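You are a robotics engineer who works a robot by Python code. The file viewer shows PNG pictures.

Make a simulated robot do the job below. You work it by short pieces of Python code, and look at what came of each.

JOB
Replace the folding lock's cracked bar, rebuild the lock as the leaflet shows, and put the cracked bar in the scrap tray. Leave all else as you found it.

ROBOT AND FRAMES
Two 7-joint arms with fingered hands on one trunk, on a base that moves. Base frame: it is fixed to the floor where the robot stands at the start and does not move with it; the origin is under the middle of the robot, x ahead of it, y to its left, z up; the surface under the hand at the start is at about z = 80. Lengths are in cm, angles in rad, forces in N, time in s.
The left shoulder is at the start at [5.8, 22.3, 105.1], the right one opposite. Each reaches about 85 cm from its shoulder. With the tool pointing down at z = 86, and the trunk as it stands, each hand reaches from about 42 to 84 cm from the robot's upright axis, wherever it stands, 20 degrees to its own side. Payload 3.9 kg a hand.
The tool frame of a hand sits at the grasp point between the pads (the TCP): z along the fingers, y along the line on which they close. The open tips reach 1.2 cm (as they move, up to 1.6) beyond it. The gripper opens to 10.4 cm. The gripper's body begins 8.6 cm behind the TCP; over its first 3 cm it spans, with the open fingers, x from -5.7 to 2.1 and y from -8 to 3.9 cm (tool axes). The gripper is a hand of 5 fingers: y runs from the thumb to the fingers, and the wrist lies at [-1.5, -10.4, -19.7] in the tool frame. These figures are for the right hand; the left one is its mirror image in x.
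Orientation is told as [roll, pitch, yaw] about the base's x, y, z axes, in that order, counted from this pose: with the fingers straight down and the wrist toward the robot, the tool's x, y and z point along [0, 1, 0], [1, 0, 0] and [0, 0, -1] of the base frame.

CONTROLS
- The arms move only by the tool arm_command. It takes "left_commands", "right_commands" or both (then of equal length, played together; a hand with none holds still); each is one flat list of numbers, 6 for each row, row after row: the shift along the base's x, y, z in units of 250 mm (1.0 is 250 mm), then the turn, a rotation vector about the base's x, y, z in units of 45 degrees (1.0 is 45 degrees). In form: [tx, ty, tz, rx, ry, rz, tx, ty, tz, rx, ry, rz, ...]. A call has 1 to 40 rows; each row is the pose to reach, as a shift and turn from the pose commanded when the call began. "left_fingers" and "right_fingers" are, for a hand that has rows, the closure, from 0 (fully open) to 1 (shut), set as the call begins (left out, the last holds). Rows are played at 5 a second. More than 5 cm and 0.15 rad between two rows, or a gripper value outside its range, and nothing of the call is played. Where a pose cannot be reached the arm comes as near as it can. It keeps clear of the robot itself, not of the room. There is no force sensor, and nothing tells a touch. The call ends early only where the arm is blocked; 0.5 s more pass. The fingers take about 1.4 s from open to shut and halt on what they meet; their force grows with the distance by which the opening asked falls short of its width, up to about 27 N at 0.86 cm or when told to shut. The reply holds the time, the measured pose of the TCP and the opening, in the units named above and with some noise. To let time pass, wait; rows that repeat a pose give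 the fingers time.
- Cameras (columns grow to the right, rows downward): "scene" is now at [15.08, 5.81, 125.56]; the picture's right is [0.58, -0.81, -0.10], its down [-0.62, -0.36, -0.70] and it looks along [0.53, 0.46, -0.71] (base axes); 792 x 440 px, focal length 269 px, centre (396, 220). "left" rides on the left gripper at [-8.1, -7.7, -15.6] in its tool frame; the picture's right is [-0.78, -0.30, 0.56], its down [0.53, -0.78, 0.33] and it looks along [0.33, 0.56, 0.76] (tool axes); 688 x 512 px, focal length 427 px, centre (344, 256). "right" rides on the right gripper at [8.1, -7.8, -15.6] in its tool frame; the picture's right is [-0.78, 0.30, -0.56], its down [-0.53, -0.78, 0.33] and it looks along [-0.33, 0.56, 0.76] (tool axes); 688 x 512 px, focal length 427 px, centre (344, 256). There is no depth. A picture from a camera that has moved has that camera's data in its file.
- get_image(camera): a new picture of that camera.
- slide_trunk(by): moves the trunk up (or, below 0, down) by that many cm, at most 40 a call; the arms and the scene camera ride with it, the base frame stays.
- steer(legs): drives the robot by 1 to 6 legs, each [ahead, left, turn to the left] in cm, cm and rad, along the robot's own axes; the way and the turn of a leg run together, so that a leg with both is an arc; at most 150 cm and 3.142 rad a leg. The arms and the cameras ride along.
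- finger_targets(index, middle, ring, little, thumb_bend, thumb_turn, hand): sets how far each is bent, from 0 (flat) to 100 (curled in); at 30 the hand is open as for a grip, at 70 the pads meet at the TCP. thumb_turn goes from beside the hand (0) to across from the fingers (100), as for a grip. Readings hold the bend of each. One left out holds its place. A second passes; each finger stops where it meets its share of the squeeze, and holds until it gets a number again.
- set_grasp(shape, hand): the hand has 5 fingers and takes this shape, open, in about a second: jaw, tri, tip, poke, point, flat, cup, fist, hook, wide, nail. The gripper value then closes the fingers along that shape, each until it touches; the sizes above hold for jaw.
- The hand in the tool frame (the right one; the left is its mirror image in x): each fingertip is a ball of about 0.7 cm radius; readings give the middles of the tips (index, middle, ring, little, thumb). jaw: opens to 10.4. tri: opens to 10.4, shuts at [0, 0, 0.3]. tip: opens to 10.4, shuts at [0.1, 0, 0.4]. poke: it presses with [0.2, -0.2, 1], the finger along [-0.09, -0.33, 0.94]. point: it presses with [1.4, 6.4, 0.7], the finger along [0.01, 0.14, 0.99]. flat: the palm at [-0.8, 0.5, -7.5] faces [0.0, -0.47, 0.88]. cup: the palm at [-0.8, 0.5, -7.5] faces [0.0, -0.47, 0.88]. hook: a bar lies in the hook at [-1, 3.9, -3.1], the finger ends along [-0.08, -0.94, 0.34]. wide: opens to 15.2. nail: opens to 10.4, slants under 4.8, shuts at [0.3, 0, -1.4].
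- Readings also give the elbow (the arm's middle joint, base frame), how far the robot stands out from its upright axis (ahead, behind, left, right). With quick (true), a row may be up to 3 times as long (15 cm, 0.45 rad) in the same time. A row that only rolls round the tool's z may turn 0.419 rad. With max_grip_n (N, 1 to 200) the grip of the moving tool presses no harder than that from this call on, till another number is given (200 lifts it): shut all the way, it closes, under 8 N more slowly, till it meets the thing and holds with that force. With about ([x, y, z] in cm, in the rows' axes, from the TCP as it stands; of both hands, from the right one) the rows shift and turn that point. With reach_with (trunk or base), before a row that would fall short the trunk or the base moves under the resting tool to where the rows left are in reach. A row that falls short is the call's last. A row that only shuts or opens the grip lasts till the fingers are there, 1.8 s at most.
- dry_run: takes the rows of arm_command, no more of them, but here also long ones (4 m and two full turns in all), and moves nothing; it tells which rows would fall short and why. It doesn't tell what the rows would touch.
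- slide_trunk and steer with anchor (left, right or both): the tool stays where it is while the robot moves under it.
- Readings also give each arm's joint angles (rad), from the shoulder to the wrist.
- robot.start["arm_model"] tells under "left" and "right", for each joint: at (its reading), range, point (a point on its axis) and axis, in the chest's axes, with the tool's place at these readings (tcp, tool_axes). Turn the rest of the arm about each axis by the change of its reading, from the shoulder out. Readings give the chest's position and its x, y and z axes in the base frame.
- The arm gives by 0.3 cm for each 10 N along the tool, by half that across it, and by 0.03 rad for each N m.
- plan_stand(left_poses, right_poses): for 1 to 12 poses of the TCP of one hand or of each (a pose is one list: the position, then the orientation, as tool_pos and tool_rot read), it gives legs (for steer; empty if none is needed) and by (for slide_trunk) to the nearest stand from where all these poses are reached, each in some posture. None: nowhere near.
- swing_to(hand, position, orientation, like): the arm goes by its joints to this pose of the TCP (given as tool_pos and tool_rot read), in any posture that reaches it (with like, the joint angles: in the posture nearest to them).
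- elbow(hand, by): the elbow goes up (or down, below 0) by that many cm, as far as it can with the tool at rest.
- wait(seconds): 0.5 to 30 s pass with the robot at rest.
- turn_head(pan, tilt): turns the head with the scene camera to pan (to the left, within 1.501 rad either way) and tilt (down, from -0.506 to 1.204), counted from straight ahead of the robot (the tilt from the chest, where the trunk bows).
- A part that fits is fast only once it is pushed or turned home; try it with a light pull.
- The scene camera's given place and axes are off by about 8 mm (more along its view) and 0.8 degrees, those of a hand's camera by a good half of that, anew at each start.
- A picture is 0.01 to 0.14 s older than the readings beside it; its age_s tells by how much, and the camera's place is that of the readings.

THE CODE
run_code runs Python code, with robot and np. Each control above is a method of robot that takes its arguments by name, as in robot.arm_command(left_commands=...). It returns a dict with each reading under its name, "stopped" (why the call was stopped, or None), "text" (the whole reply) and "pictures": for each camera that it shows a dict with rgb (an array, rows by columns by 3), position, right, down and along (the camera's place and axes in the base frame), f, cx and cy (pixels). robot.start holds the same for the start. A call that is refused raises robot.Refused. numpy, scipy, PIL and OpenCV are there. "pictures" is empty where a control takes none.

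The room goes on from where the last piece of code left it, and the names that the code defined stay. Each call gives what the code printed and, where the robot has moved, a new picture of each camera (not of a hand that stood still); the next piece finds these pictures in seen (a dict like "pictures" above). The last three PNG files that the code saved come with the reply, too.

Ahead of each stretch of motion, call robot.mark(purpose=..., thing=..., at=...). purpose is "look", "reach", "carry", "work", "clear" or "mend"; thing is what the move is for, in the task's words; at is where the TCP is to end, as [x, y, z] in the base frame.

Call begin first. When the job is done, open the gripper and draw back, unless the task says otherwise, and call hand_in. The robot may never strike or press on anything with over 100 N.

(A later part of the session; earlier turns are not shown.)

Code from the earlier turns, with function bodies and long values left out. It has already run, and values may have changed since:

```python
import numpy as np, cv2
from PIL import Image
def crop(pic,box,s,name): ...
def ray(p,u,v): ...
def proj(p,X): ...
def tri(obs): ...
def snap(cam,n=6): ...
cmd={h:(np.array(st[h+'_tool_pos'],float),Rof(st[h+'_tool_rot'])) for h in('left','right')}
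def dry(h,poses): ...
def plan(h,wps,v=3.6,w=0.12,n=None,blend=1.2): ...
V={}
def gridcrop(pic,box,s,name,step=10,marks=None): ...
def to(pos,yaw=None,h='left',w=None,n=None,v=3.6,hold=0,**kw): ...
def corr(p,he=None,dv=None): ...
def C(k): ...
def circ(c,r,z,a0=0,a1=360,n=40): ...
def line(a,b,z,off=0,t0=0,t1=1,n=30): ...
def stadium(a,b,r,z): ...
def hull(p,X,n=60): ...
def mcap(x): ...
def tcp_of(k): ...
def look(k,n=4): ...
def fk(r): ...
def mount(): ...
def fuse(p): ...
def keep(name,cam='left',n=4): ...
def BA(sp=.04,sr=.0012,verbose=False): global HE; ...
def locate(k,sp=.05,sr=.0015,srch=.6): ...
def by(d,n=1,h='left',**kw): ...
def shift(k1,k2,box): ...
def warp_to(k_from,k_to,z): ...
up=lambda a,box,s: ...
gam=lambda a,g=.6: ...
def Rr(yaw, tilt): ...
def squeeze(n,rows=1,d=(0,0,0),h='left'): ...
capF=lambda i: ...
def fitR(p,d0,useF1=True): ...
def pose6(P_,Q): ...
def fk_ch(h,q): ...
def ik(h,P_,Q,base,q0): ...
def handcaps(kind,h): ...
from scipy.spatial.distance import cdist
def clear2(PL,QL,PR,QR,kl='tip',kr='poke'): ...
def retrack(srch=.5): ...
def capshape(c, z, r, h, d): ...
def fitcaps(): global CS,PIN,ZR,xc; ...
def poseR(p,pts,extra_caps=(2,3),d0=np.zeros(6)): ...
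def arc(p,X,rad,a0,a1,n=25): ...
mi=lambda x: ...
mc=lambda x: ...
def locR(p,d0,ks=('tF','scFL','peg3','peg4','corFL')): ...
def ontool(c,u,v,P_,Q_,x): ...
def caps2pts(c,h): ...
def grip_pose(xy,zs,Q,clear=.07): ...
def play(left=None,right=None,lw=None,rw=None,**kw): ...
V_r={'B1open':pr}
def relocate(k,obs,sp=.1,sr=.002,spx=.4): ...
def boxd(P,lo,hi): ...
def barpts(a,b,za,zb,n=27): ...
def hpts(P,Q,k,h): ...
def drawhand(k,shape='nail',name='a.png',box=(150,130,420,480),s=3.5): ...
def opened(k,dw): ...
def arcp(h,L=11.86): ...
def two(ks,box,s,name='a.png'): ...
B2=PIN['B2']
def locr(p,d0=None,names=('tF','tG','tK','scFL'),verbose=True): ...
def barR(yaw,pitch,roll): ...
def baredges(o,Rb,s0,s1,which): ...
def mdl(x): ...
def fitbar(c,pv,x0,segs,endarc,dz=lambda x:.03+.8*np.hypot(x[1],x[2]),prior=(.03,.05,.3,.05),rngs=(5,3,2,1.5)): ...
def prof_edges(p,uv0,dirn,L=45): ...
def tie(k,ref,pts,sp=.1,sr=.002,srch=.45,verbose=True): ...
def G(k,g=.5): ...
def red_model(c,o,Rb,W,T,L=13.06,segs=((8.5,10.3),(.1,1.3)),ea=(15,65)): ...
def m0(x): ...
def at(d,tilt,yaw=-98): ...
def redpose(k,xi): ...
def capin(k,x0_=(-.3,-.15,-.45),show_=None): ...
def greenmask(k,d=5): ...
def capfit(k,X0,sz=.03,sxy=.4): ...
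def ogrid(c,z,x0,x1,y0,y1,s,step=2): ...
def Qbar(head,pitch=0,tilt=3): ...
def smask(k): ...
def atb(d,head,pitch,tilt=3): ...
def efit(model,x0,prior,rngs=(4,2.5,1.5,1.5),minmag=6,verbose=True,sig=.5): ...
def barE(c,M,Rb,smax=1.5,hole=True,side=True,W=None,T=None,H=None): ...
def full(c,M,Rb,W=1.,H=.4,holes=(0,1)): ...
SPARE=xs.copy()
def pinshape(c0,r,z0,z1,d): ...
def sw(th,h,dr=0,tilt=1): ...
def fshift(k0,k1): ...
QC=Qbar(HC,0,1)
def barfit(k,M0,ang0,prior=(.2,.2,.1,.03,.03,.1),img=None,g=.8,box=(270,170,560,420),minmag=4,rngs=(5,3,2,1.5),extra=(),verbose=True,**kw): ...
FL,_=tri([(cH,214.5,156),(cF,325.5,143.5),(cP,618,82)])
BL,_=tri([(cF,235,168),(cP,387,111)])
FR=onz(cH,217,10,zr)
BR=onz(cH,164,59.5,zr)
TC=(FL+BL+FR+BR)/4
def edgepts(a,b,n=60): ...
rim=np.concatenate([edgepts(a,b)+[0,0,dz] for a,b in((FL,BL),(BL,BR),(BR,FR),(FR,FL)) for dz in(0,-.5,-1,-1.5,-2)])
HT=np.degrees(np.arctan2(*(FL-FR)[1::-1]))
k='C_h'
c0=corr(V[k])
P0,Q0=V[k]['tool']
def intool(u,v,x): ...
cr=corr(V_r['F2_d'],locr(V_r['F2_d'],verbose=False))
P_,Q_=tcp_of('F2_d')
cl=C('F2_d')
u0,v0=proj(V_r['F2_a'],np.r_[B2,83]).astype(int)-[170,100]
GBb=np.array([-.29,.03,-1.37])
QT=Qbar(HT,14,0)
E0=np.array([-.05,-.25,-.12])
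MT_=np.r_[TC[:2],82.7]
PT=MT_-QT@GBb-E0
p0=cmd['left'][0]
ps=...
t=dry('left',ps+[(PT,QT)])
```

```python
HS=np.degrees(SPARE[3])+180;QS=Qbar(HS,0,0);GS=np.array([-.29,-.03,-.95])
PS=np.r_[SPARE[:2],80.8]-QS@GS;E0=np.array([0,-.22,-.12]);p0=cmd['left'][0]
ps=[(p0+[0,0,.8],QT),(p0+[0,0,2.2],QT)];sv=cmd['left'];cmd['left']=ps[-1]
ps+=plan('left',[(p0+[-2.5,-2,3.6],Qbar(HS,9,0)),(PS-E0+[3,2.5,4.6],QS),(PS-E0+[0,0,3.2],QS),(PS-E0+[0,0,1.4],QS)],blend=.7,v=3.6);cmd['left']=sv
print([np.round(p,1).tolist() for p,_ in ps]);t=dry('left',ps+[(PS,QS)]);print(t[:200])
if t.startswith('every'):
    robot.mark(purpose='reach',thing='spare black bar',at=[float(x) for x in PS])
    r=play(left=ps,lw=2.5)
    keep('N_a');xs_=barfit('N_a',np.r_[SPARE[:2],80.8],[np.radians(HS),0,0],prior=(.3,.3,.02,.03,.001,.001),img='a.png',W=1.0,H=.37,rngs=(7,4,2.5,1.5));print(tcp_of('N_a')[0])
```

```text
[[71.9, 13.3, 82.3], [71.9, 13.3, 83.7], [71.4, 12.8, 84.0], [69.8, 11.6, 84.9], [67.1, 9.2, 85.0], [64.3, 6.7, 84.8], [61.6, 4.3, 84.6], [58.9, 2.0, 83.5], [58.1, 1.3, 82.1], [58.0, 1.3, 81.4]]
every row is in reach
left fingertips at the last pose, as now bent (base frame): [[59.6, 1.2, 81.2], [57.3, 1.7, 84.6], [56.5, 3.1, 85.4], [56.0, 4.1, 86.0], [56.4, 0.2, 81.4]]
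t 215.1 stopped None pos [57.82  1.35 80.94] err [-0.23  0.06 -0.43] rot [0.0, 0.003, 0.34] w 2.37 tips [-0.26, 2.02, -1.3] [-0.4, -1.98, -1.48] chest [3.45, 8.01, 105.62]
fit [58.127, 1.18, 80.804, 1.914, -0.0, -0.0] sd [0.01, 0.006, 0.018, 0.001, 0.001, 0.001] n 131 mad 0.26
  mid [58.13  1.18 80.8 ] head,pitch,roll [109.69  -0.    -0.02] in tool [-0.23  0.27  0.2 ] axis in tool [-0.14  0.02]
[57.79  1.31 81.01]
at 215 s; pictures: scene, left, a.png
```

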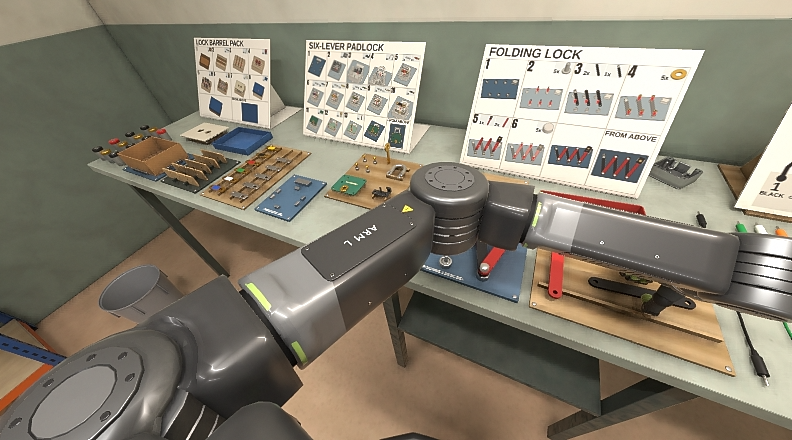

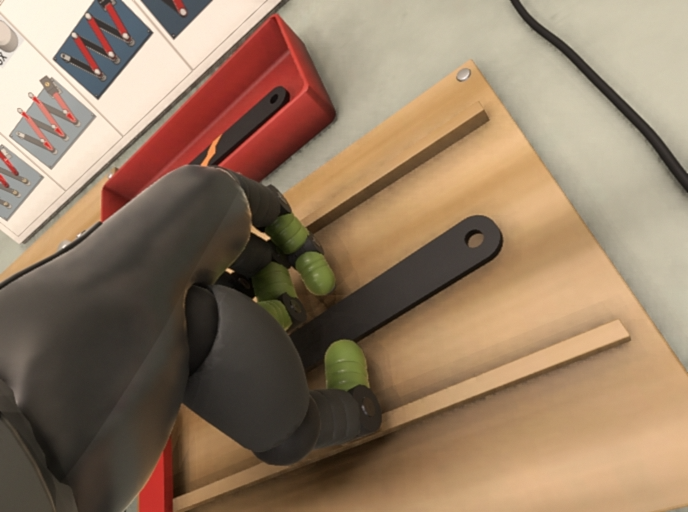

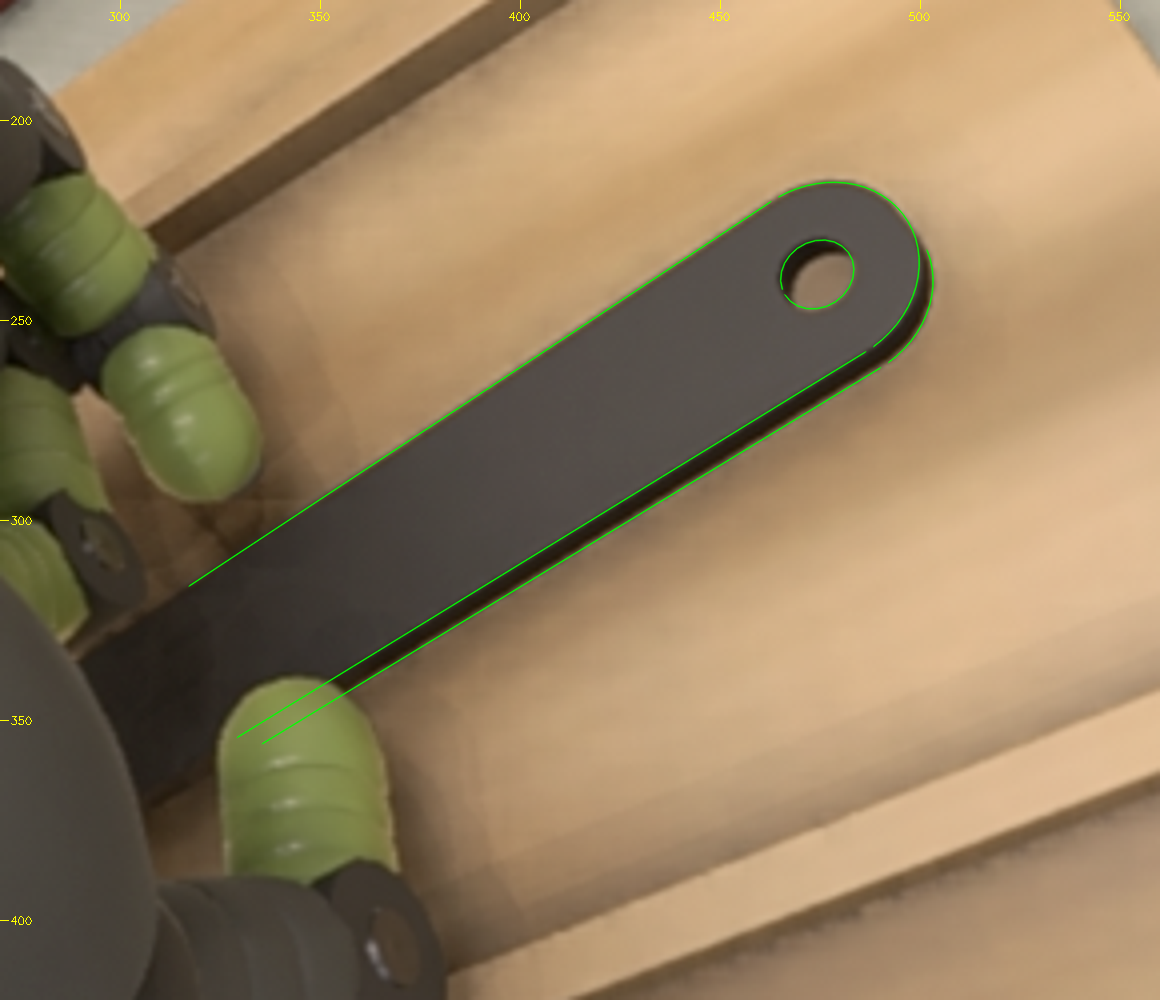

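```python
print(list(V.keys()))
Image.fromarray(V['N_a']['rgb']).save('a.png')
s=snap('scene',8);crop(s,(250,100,650,400),3,'b.png')
r_=snap('right',4);Image.fromarray(r_['rgb']).save('c.png')
```

```text
['start', 'nailopen', 'aboveF1', 'F1_86', 'F1_83', 'F1_t', 'F1_t2', 'F1_g', 'F1_p', 'hold0', 'hold1', 'F1_g2', 'F1_p2', 'F1_p3', 'F1_p4', 'F1_r', 'tipopen', 'steered', 'F1_a', 'F1_b', 'F1_c', 'F1_d', 'F1_e', 'F1_f', 'F1_h', 'nail2', 'F1_i', 'F1_j', 'E1_a', 'E1_b', 'E1_c', 'E1_d', 'E1_e', 'E1_f', 'E1_g', 'E1_h', 'E1_i', 'E1_j', 'B1_a', 'B1_b', 'B1_c', 'B1_d', 'park1_a', 'park1_b', 'E2_a', 'E2_b', 'E2_c', 'E2_d', 'E2_e', 'E2_f', 'E2_g', 'E2_g2', 'E2_h', 'E2_i', 'E2_j', 'B2_a', 'B2_b', 'B2_c', 'B2_d', 'B2_e', 'park2_a', 'park2_b', 'F2_a', 'F2_b', 'F2_c', 'F2_d', 'park3_a', 'park3_b', 'R2_a', 'R2_b', 'R2_c', 'R2_d', 'R2_e', 'R2_f', 'B2_f', 'S1_a', 'S1_b', 'S1_c', 'S1_d', 'S1_e', 'S1_f', 'S1_g', 'W1_a', 'W1_b', 'W1_c', 'W1_d', 'W1_e', 'W1_f', 'W2_a', 'W2_b', 'W2_c', 'W2_d', 'W2_e', 'W2_f', 'W2_g', 'W2_h', 'C_a', 'C_b', 'C_c', 'C_d', 'C_e', 'C_f', 'C_g', 'C_h', 'T_a', 'T_b', 'N_a']
at 215 s; pictures: a.png, b.png, c.png
```

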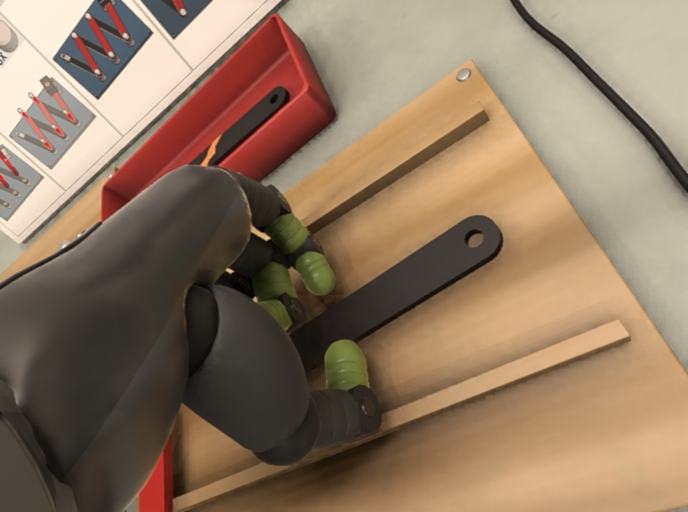

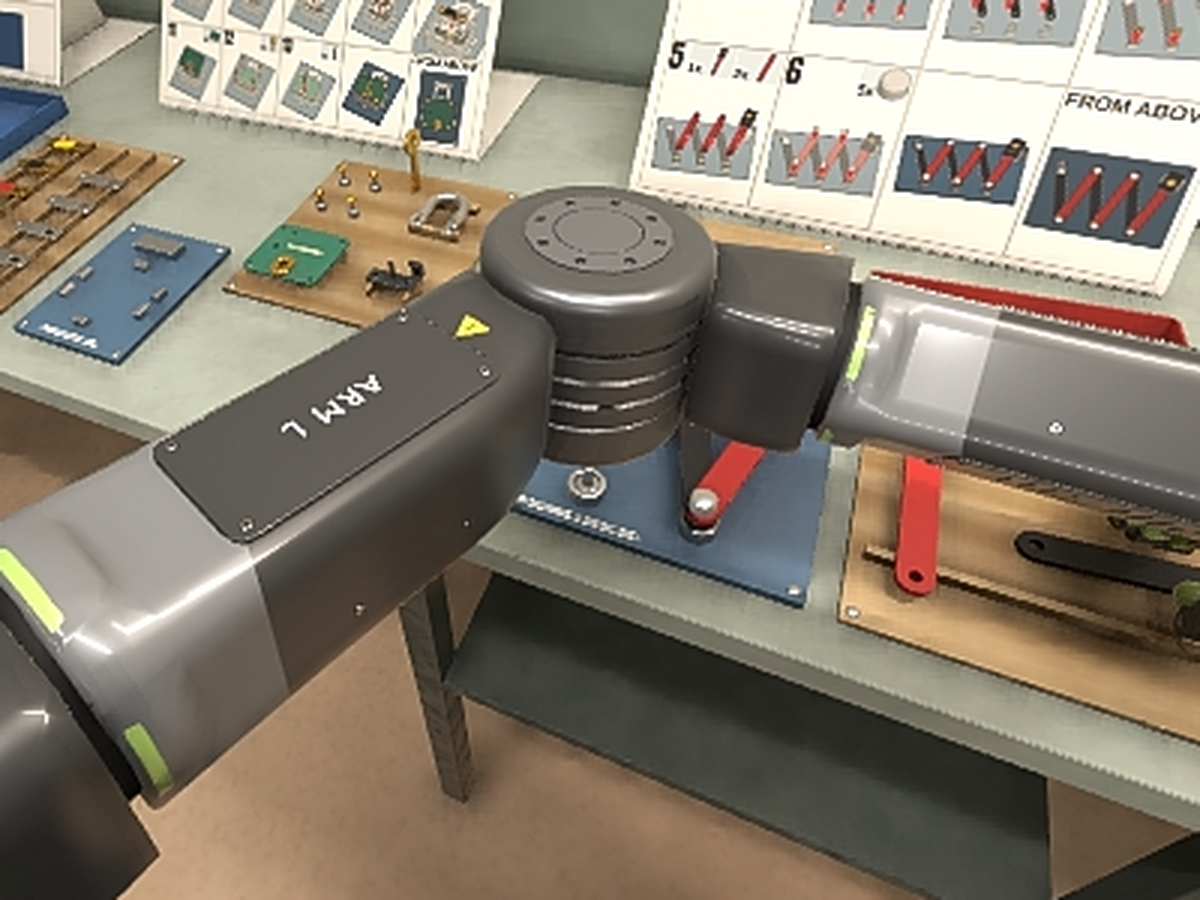

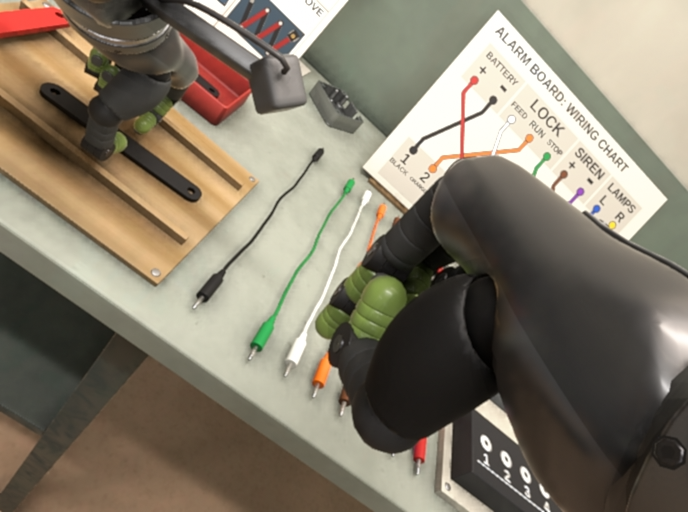

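```python
P0,Q0=cmd['left']
tgt=P0+Q0@np.array([.06,.30,1.22])
robot.mark(purpose='reach',thing='spare black bar',at=[float(x) for x in tgt])
ps=[(P0+Q0@np.array([.04,.2,.4]),Q0),(P0+Q0@np.array([.06,.30,.9]),Q0),(tgt,Q0)]
r=play(left=ps)
keep('N_b')
Pa,Qa=tcp_of('N_a');MS=Pa+Qa@np.array([-.23,.27,.2]);print(MS)
print(tcp_of('N_b')[0])
x=barfit('N_b',MS,np.radians([109.7,0,0]),img='a.png',W=1.0,prior=(.3,.3,.1,.03,.01,.01))
print(r['left_fingertips'])
```

```text
t 216.1 stopped None pos [58.27  1.4  80.16] err [-0.04 -0.05  0.01] rot [0.0, 0.006, 0.342] w 2.41 tips [-0.26, 2.02, -1.3] [-0.18, -2.06, -1.51] chest [3.44, 8.03, 105.63]
[58.12  1.18 80.81]
[58.26  1.37 80.14]
fit [58.091, 1.111, 80.77, 1.915, -0.0, -0.02] sd [0.027, 0.011, 0.053, 0.004, 0.007, 0.007] n 129 mad 0.15
  mid [58.09  1.11 80.77] head,pitch,roll [109.72  -0.02  -1.13] in tool [-0.19 -0.25 -0.63] axis in tool [-0.13  0.02]
[[-0.26, 2.02, -1.3], [0.9, -0.37, -4.66], [2.52, -0.7, -5.5], [3.58, -0.81, -6.21], [-0.18, -2.06, -1.51]]
at 216 s; pictures: scene, left, a.png
```

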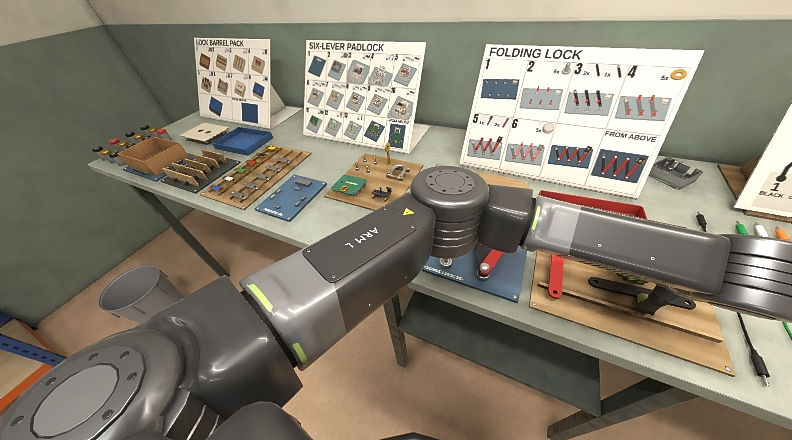

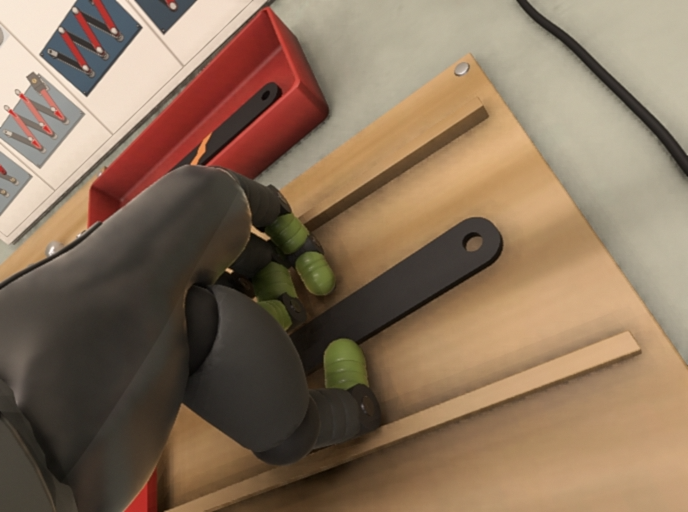

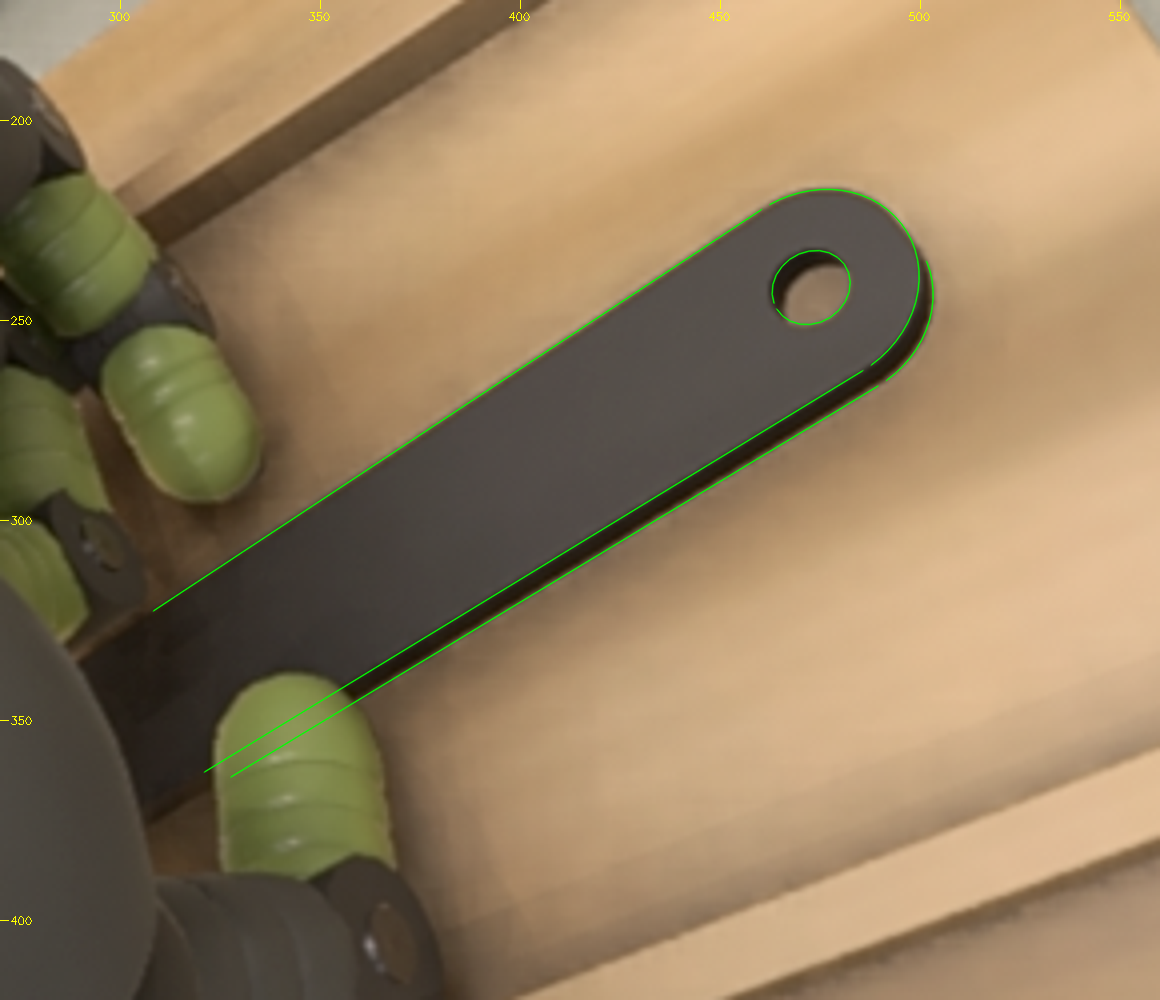

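```python
P0,Q0=cmd['left']
tgt=P0+Q0@np.array([.08,-.18,.42])
r=play(left=[(P0+Q0@np.array([.08,-.18,.2]),Q0),(tgt,Q0)])
keep('N_c');print(tcp_of('N_c')[0])
x=barfit('N_c',x[:3],x[3:],img='a.png',W=1.0,prior=(.3,.3,.1,.03,.01,.01))
print(r['left_fingertips'])
```

```text
t 217.1 stopped None pos [58.46  1.42 79.99] err [ 0.35 -0.04  0.26] rot [-0.002, 0.011, 0.347] w 2.52 tips [-0.34, 1.93, -1.4] [-0.29, -1.9, -1.48] chest [3.45, 8.05, 105.63]
[58.42  1.4  80.01]
fit [58.239, 1.078, 80.694, 1.915, 0.007, -0.017] sd [0.032, 0.015, 0.072, 0.005, 0.009, 0.009] n 55 mad 0.11
  mid [58.24  1.08 80.69] head,pitch,roll [109.72   0.41  -0.96] in tool [-0.24 -0.29 -0.68] axis in tool [ 0.11 -0.54]
[[-0.34, 1.93, -1.4], [0.9, -0.37, -4.66], [2.52, -0.7, -5.5], [3.58, -0.81, -6.21], [-0.29, -1.9, -1.48]]
at 217 s; pictures: scene, a.png
```

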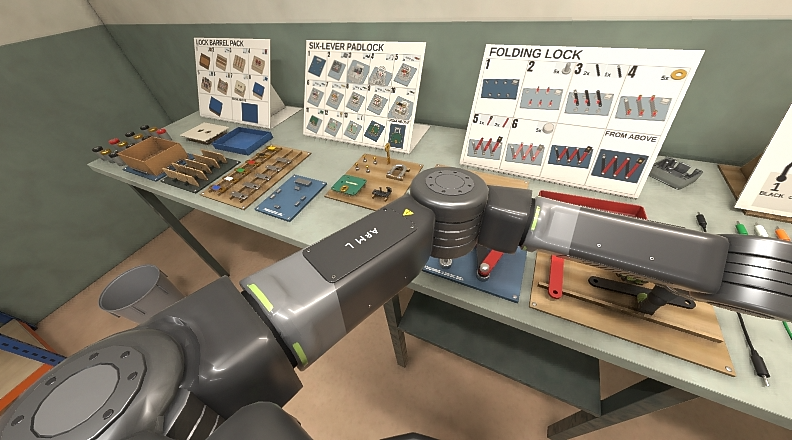

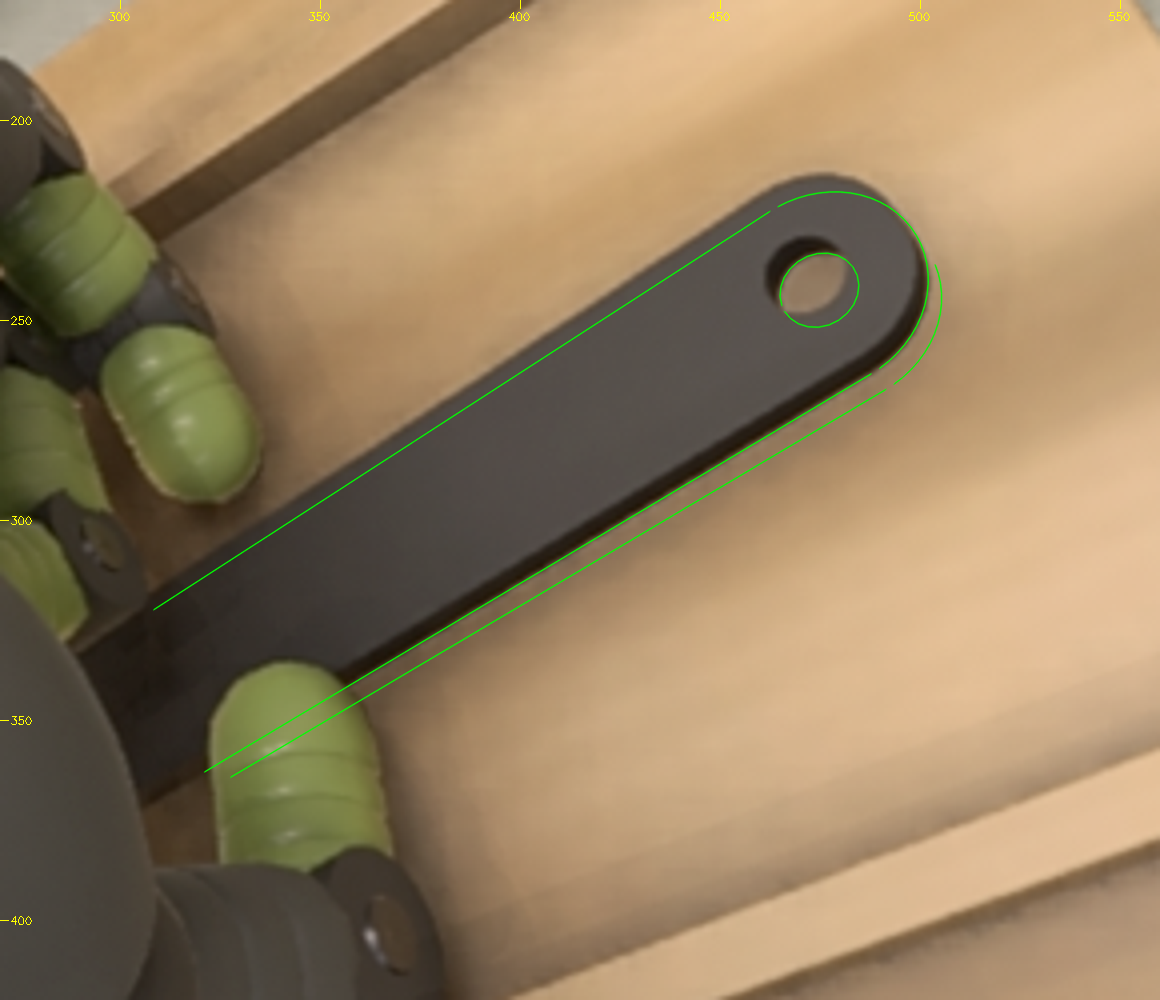

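```python
xb=np.array([58.091,1.111,80.77,1.915,0,-.02])
x=barfit('N_c',xb[:3]+np.array([.3,.2,0]),xb[3:],img='a.png',W=1.0,prior=(.3,.3,.15,.03,.01,.01),rngs=(6,4,3,2,1.5))
Image.fromarray(np.concatenate([up(gam(V[k]['rgb'],.6),(280,230,420,420),4) for k in ['N_a','N_b','N_c']],1)).save('b.png')
rr=snap('right',6);Image.fromarray(up(gam(rr['rgb'],.6),(40,70,220,210),7)).save('c.png')
```

```text
fit [58.423, 1.156, 80.707, 1.912, -0.002, -0.031] sd [0.029, 0.011, 0.057, 0.004, 0.008, 0.007] n 127 mad 0.14
  mid [58.42  1.16 80.71] head,pitch,roll [109.54  -0.12  -1.79] in tool [-0.23 -0.09 -0.7 ] axis in tool [ 0.3  -0.02]
at 217 s; pictures: a.png, b.png, c.png
```

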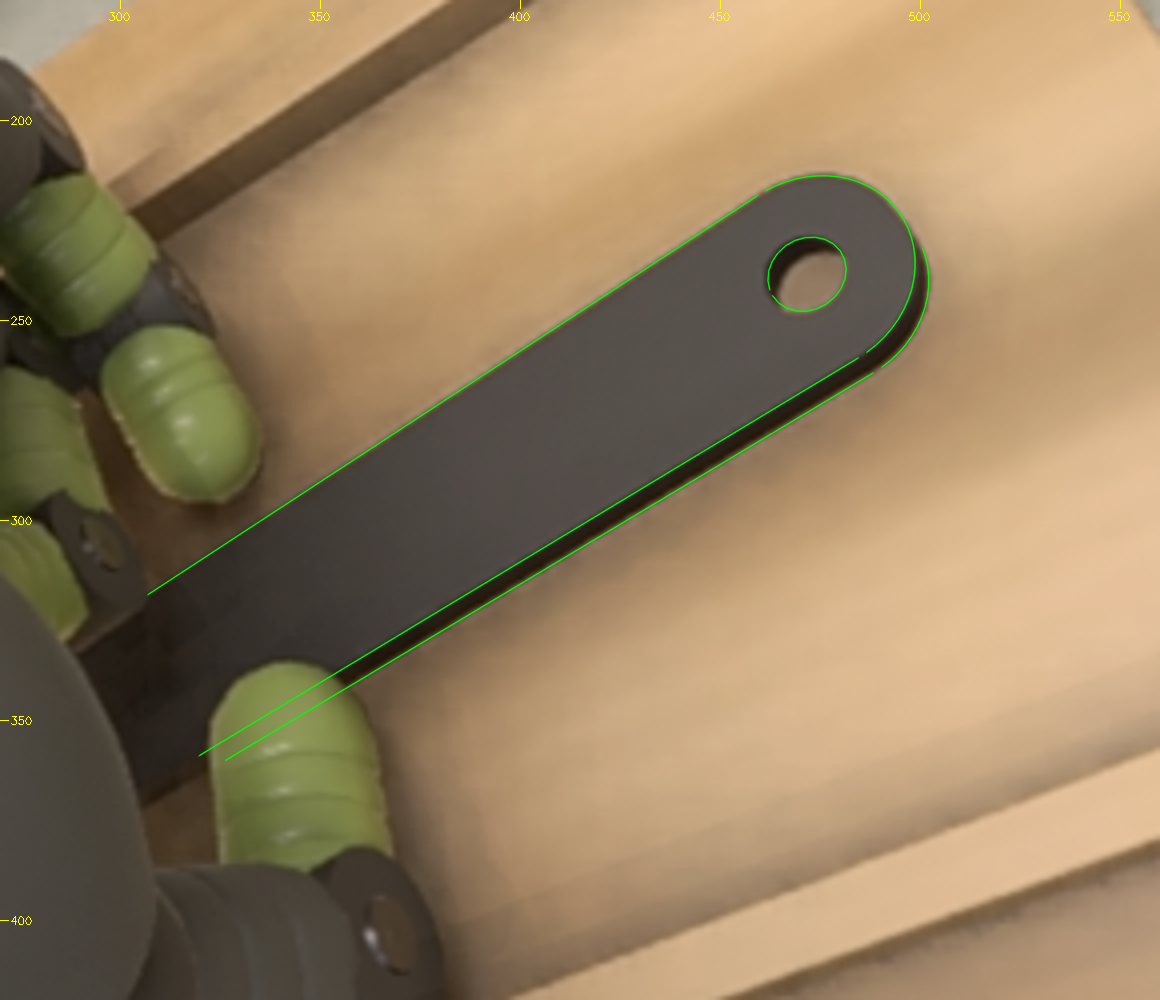

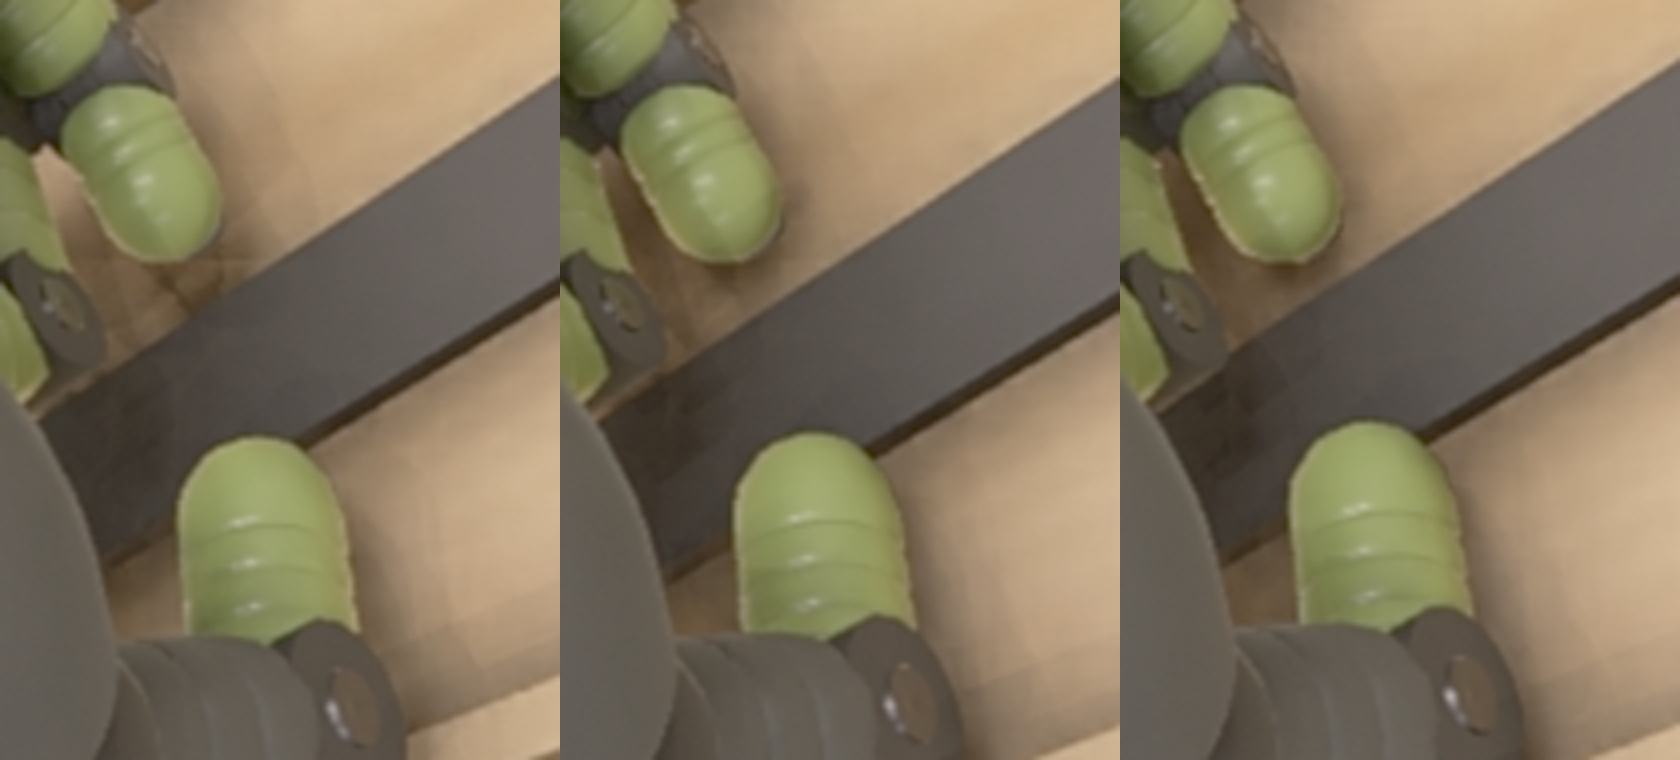

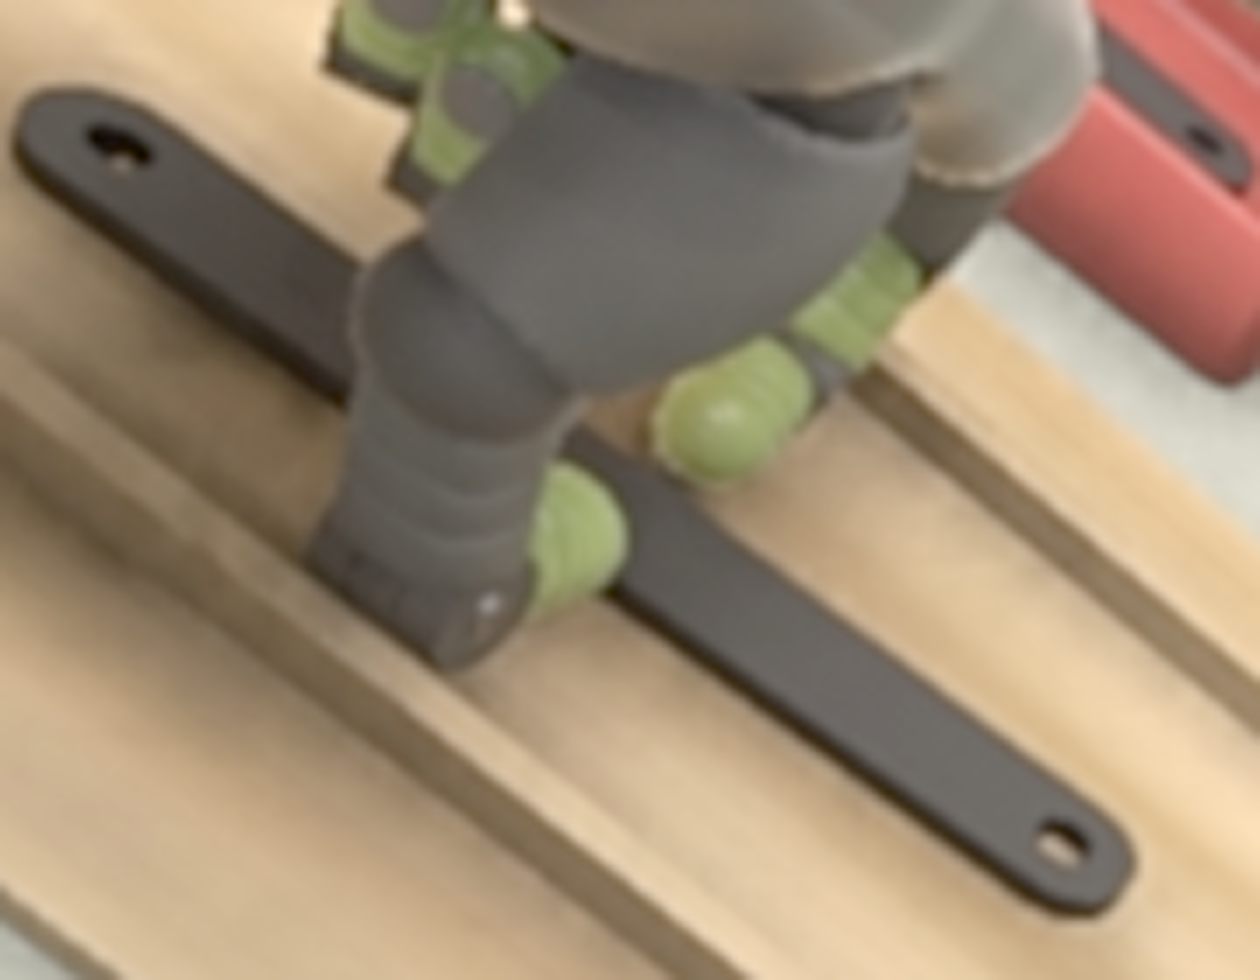

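```python
r=play(left=[cmd['left']]*5,lw=0,max_grip_n=10)
keep('N_d');print(tcp_of('N_d')[0])
x=barfit('N_d',x[:3]+[0.05,0,0.05],x[3:],img='a.png',W=1.0,prior=(.3,.3,.3,.03,.03,.06),rngs=(6,4,3,2,1.5))
print(r['left_fingertips'])
rr=snap('right',6);Image.fromarray(up(gam(rr['rgb'],.6),(40,70,220,210),7)).save('c.png')
```

```text
t 218.6 stopped None pos [58.16  1.29 80.01] err [ 0.05 -0.17  0.28] rot [-0.004, -0.002, 0.343] w 1.54 tips [-0.33, 1.57, -1.31] [-0.23, -1.6, -1.63] chest [3.37, 7.91, 105.64]
[58.19  1.32 80.  ]
fit [58.428, 1.186, 80.598, 1.905, -0.008, -0.046] sd [0.044, 0.015, 0.083, 0.006, 0.012, 0.01] n 124 mad 0.11
  mid [58.43  1.19 80.6 ] head,pitch,roll [109.17  -0.47  -2.65] in tool [-0.21  0.18 -0.6 ] axis in tool [0.5  0.27]
[[-0.33, 1.57, -1.31], [0.87, -0.37, -5.47], [2.52, -0.72, -6.14], [3.62, -0.77, -6.71], [-0.23, -1.6, -1.63]]
at 219 s; pictures: scene, left, a.png, c.png
```

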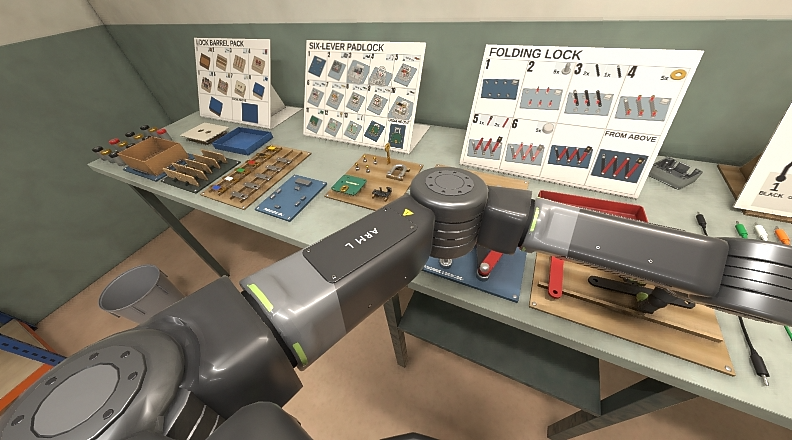

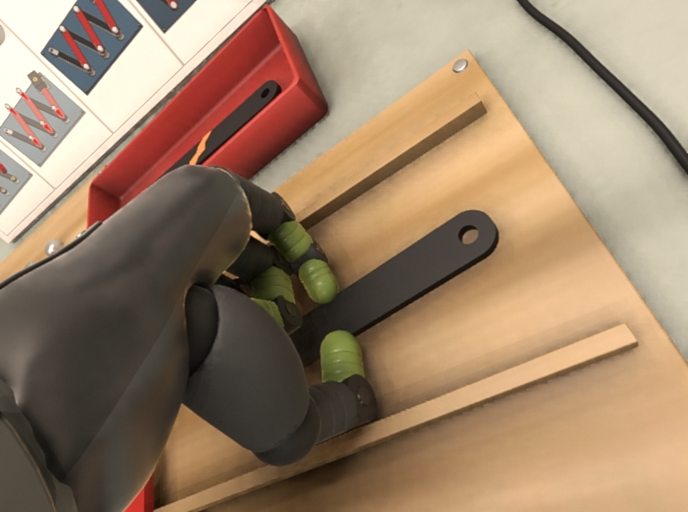

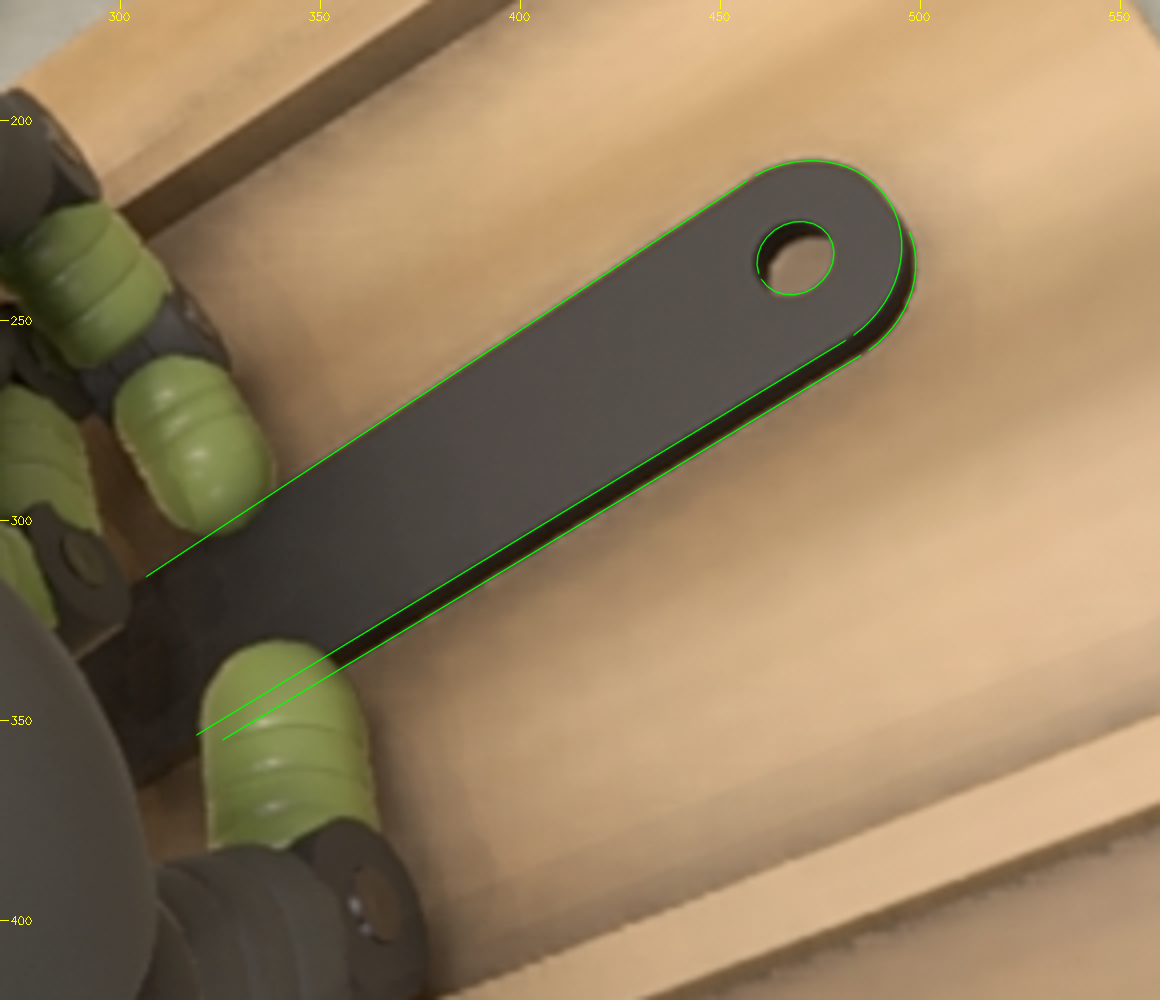

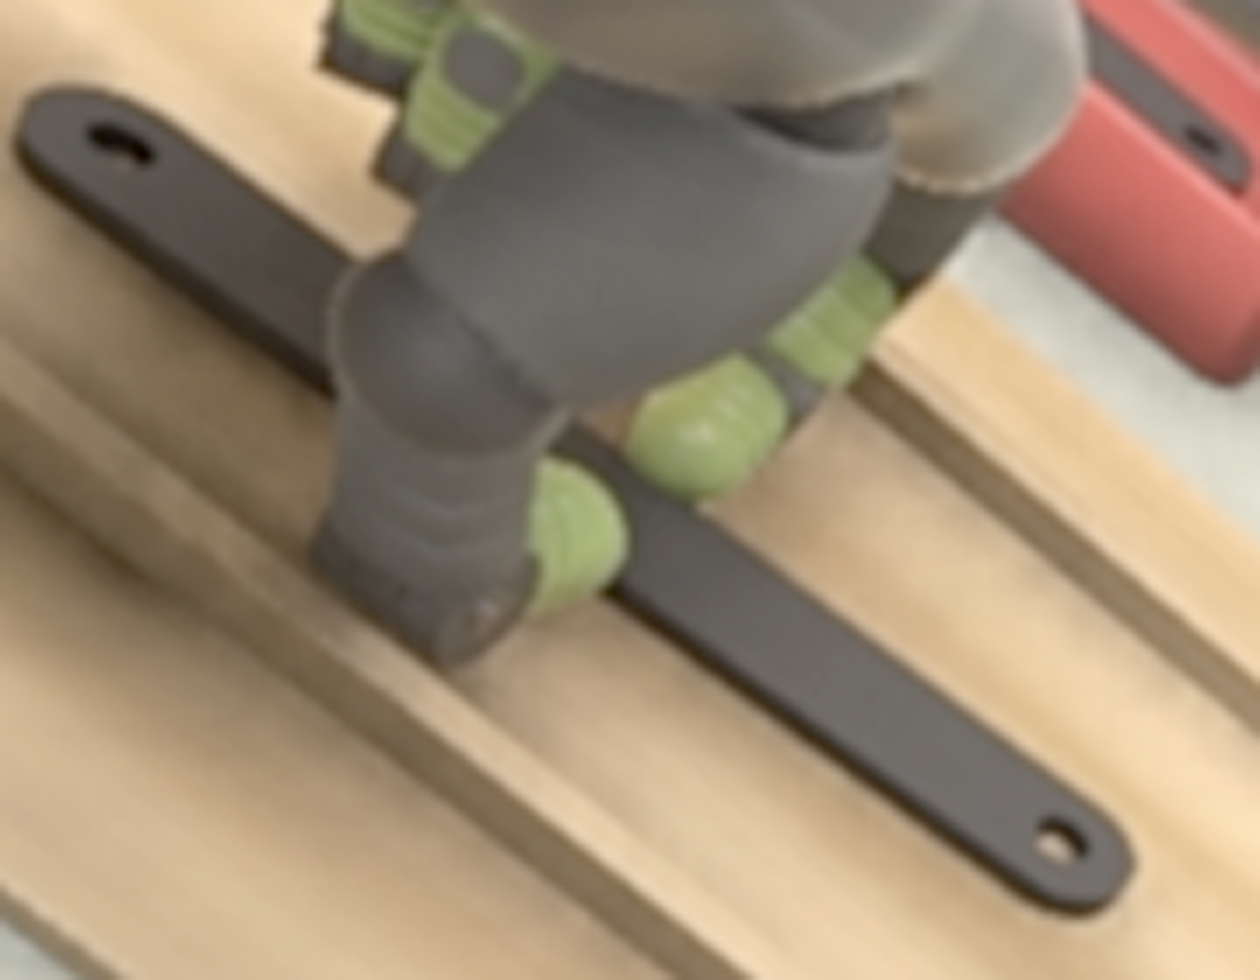

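```python
P0,Q0=cmd['left']
robot.mark(purpose='carry',thing='spare black bar',at=[48.95,33.63,80.88])
ps=[(P0+[0,0,h],Q0) for h in (.12,.2,.26,.5,1.0,1.7,2.3)]
r=play(left=ps)
keep('N_e');Pn,Qn=tcp_of('N_e');print(Pn)
x=barfit('N_e',Pn+Qn@np.array([-.21,0,-.75]),x[3:],img='a.png',W=1.0,prior=(.3,.3,.3,.03,.03,.06),rngs=(6,4,3,2,1.5))
print(r['left_fingertips'])
rr=snap('right',6);Image.fromarray(up(gam(rr['rgb'],.6),(40,50,220,210),7)).save('c.png')
```

```text
t 220.5 stopped None pos [58.16  1.25 81.92] err [ 0.05 -0.21 -0.11] rot [0.001, 0.002, 0.342] w 1.32 tips [-0.3, 1.37, -1.28] [-0.24, -1.6, -1.55] chest [3.45, 7.81, 105.74]
[58.14  1.3  81.93]
fit [57.943, 0.814, 83.681, 1.842, -0.038, -0.404] sd [0.056, 0.017, 0.128, 0.008, 0.018, 0.012] n 69 mad 0.16
  mid [57.94  0.81 83.68] head,pitch,roll [105.54  -2.18 -23.14] in tool [-0.4  -0.35 -1.75] axis in tool [4.06 2.18]
[[-0.3, 1.37, -1.28], [0.84, -0.24, -5.91], [2.48, -0.48, -6.53], [3.73, -0.63, -7.05], [-0.24, -1.6, -1.55]]
at 221 s; pictures: scene, left, a.png, c.png
```

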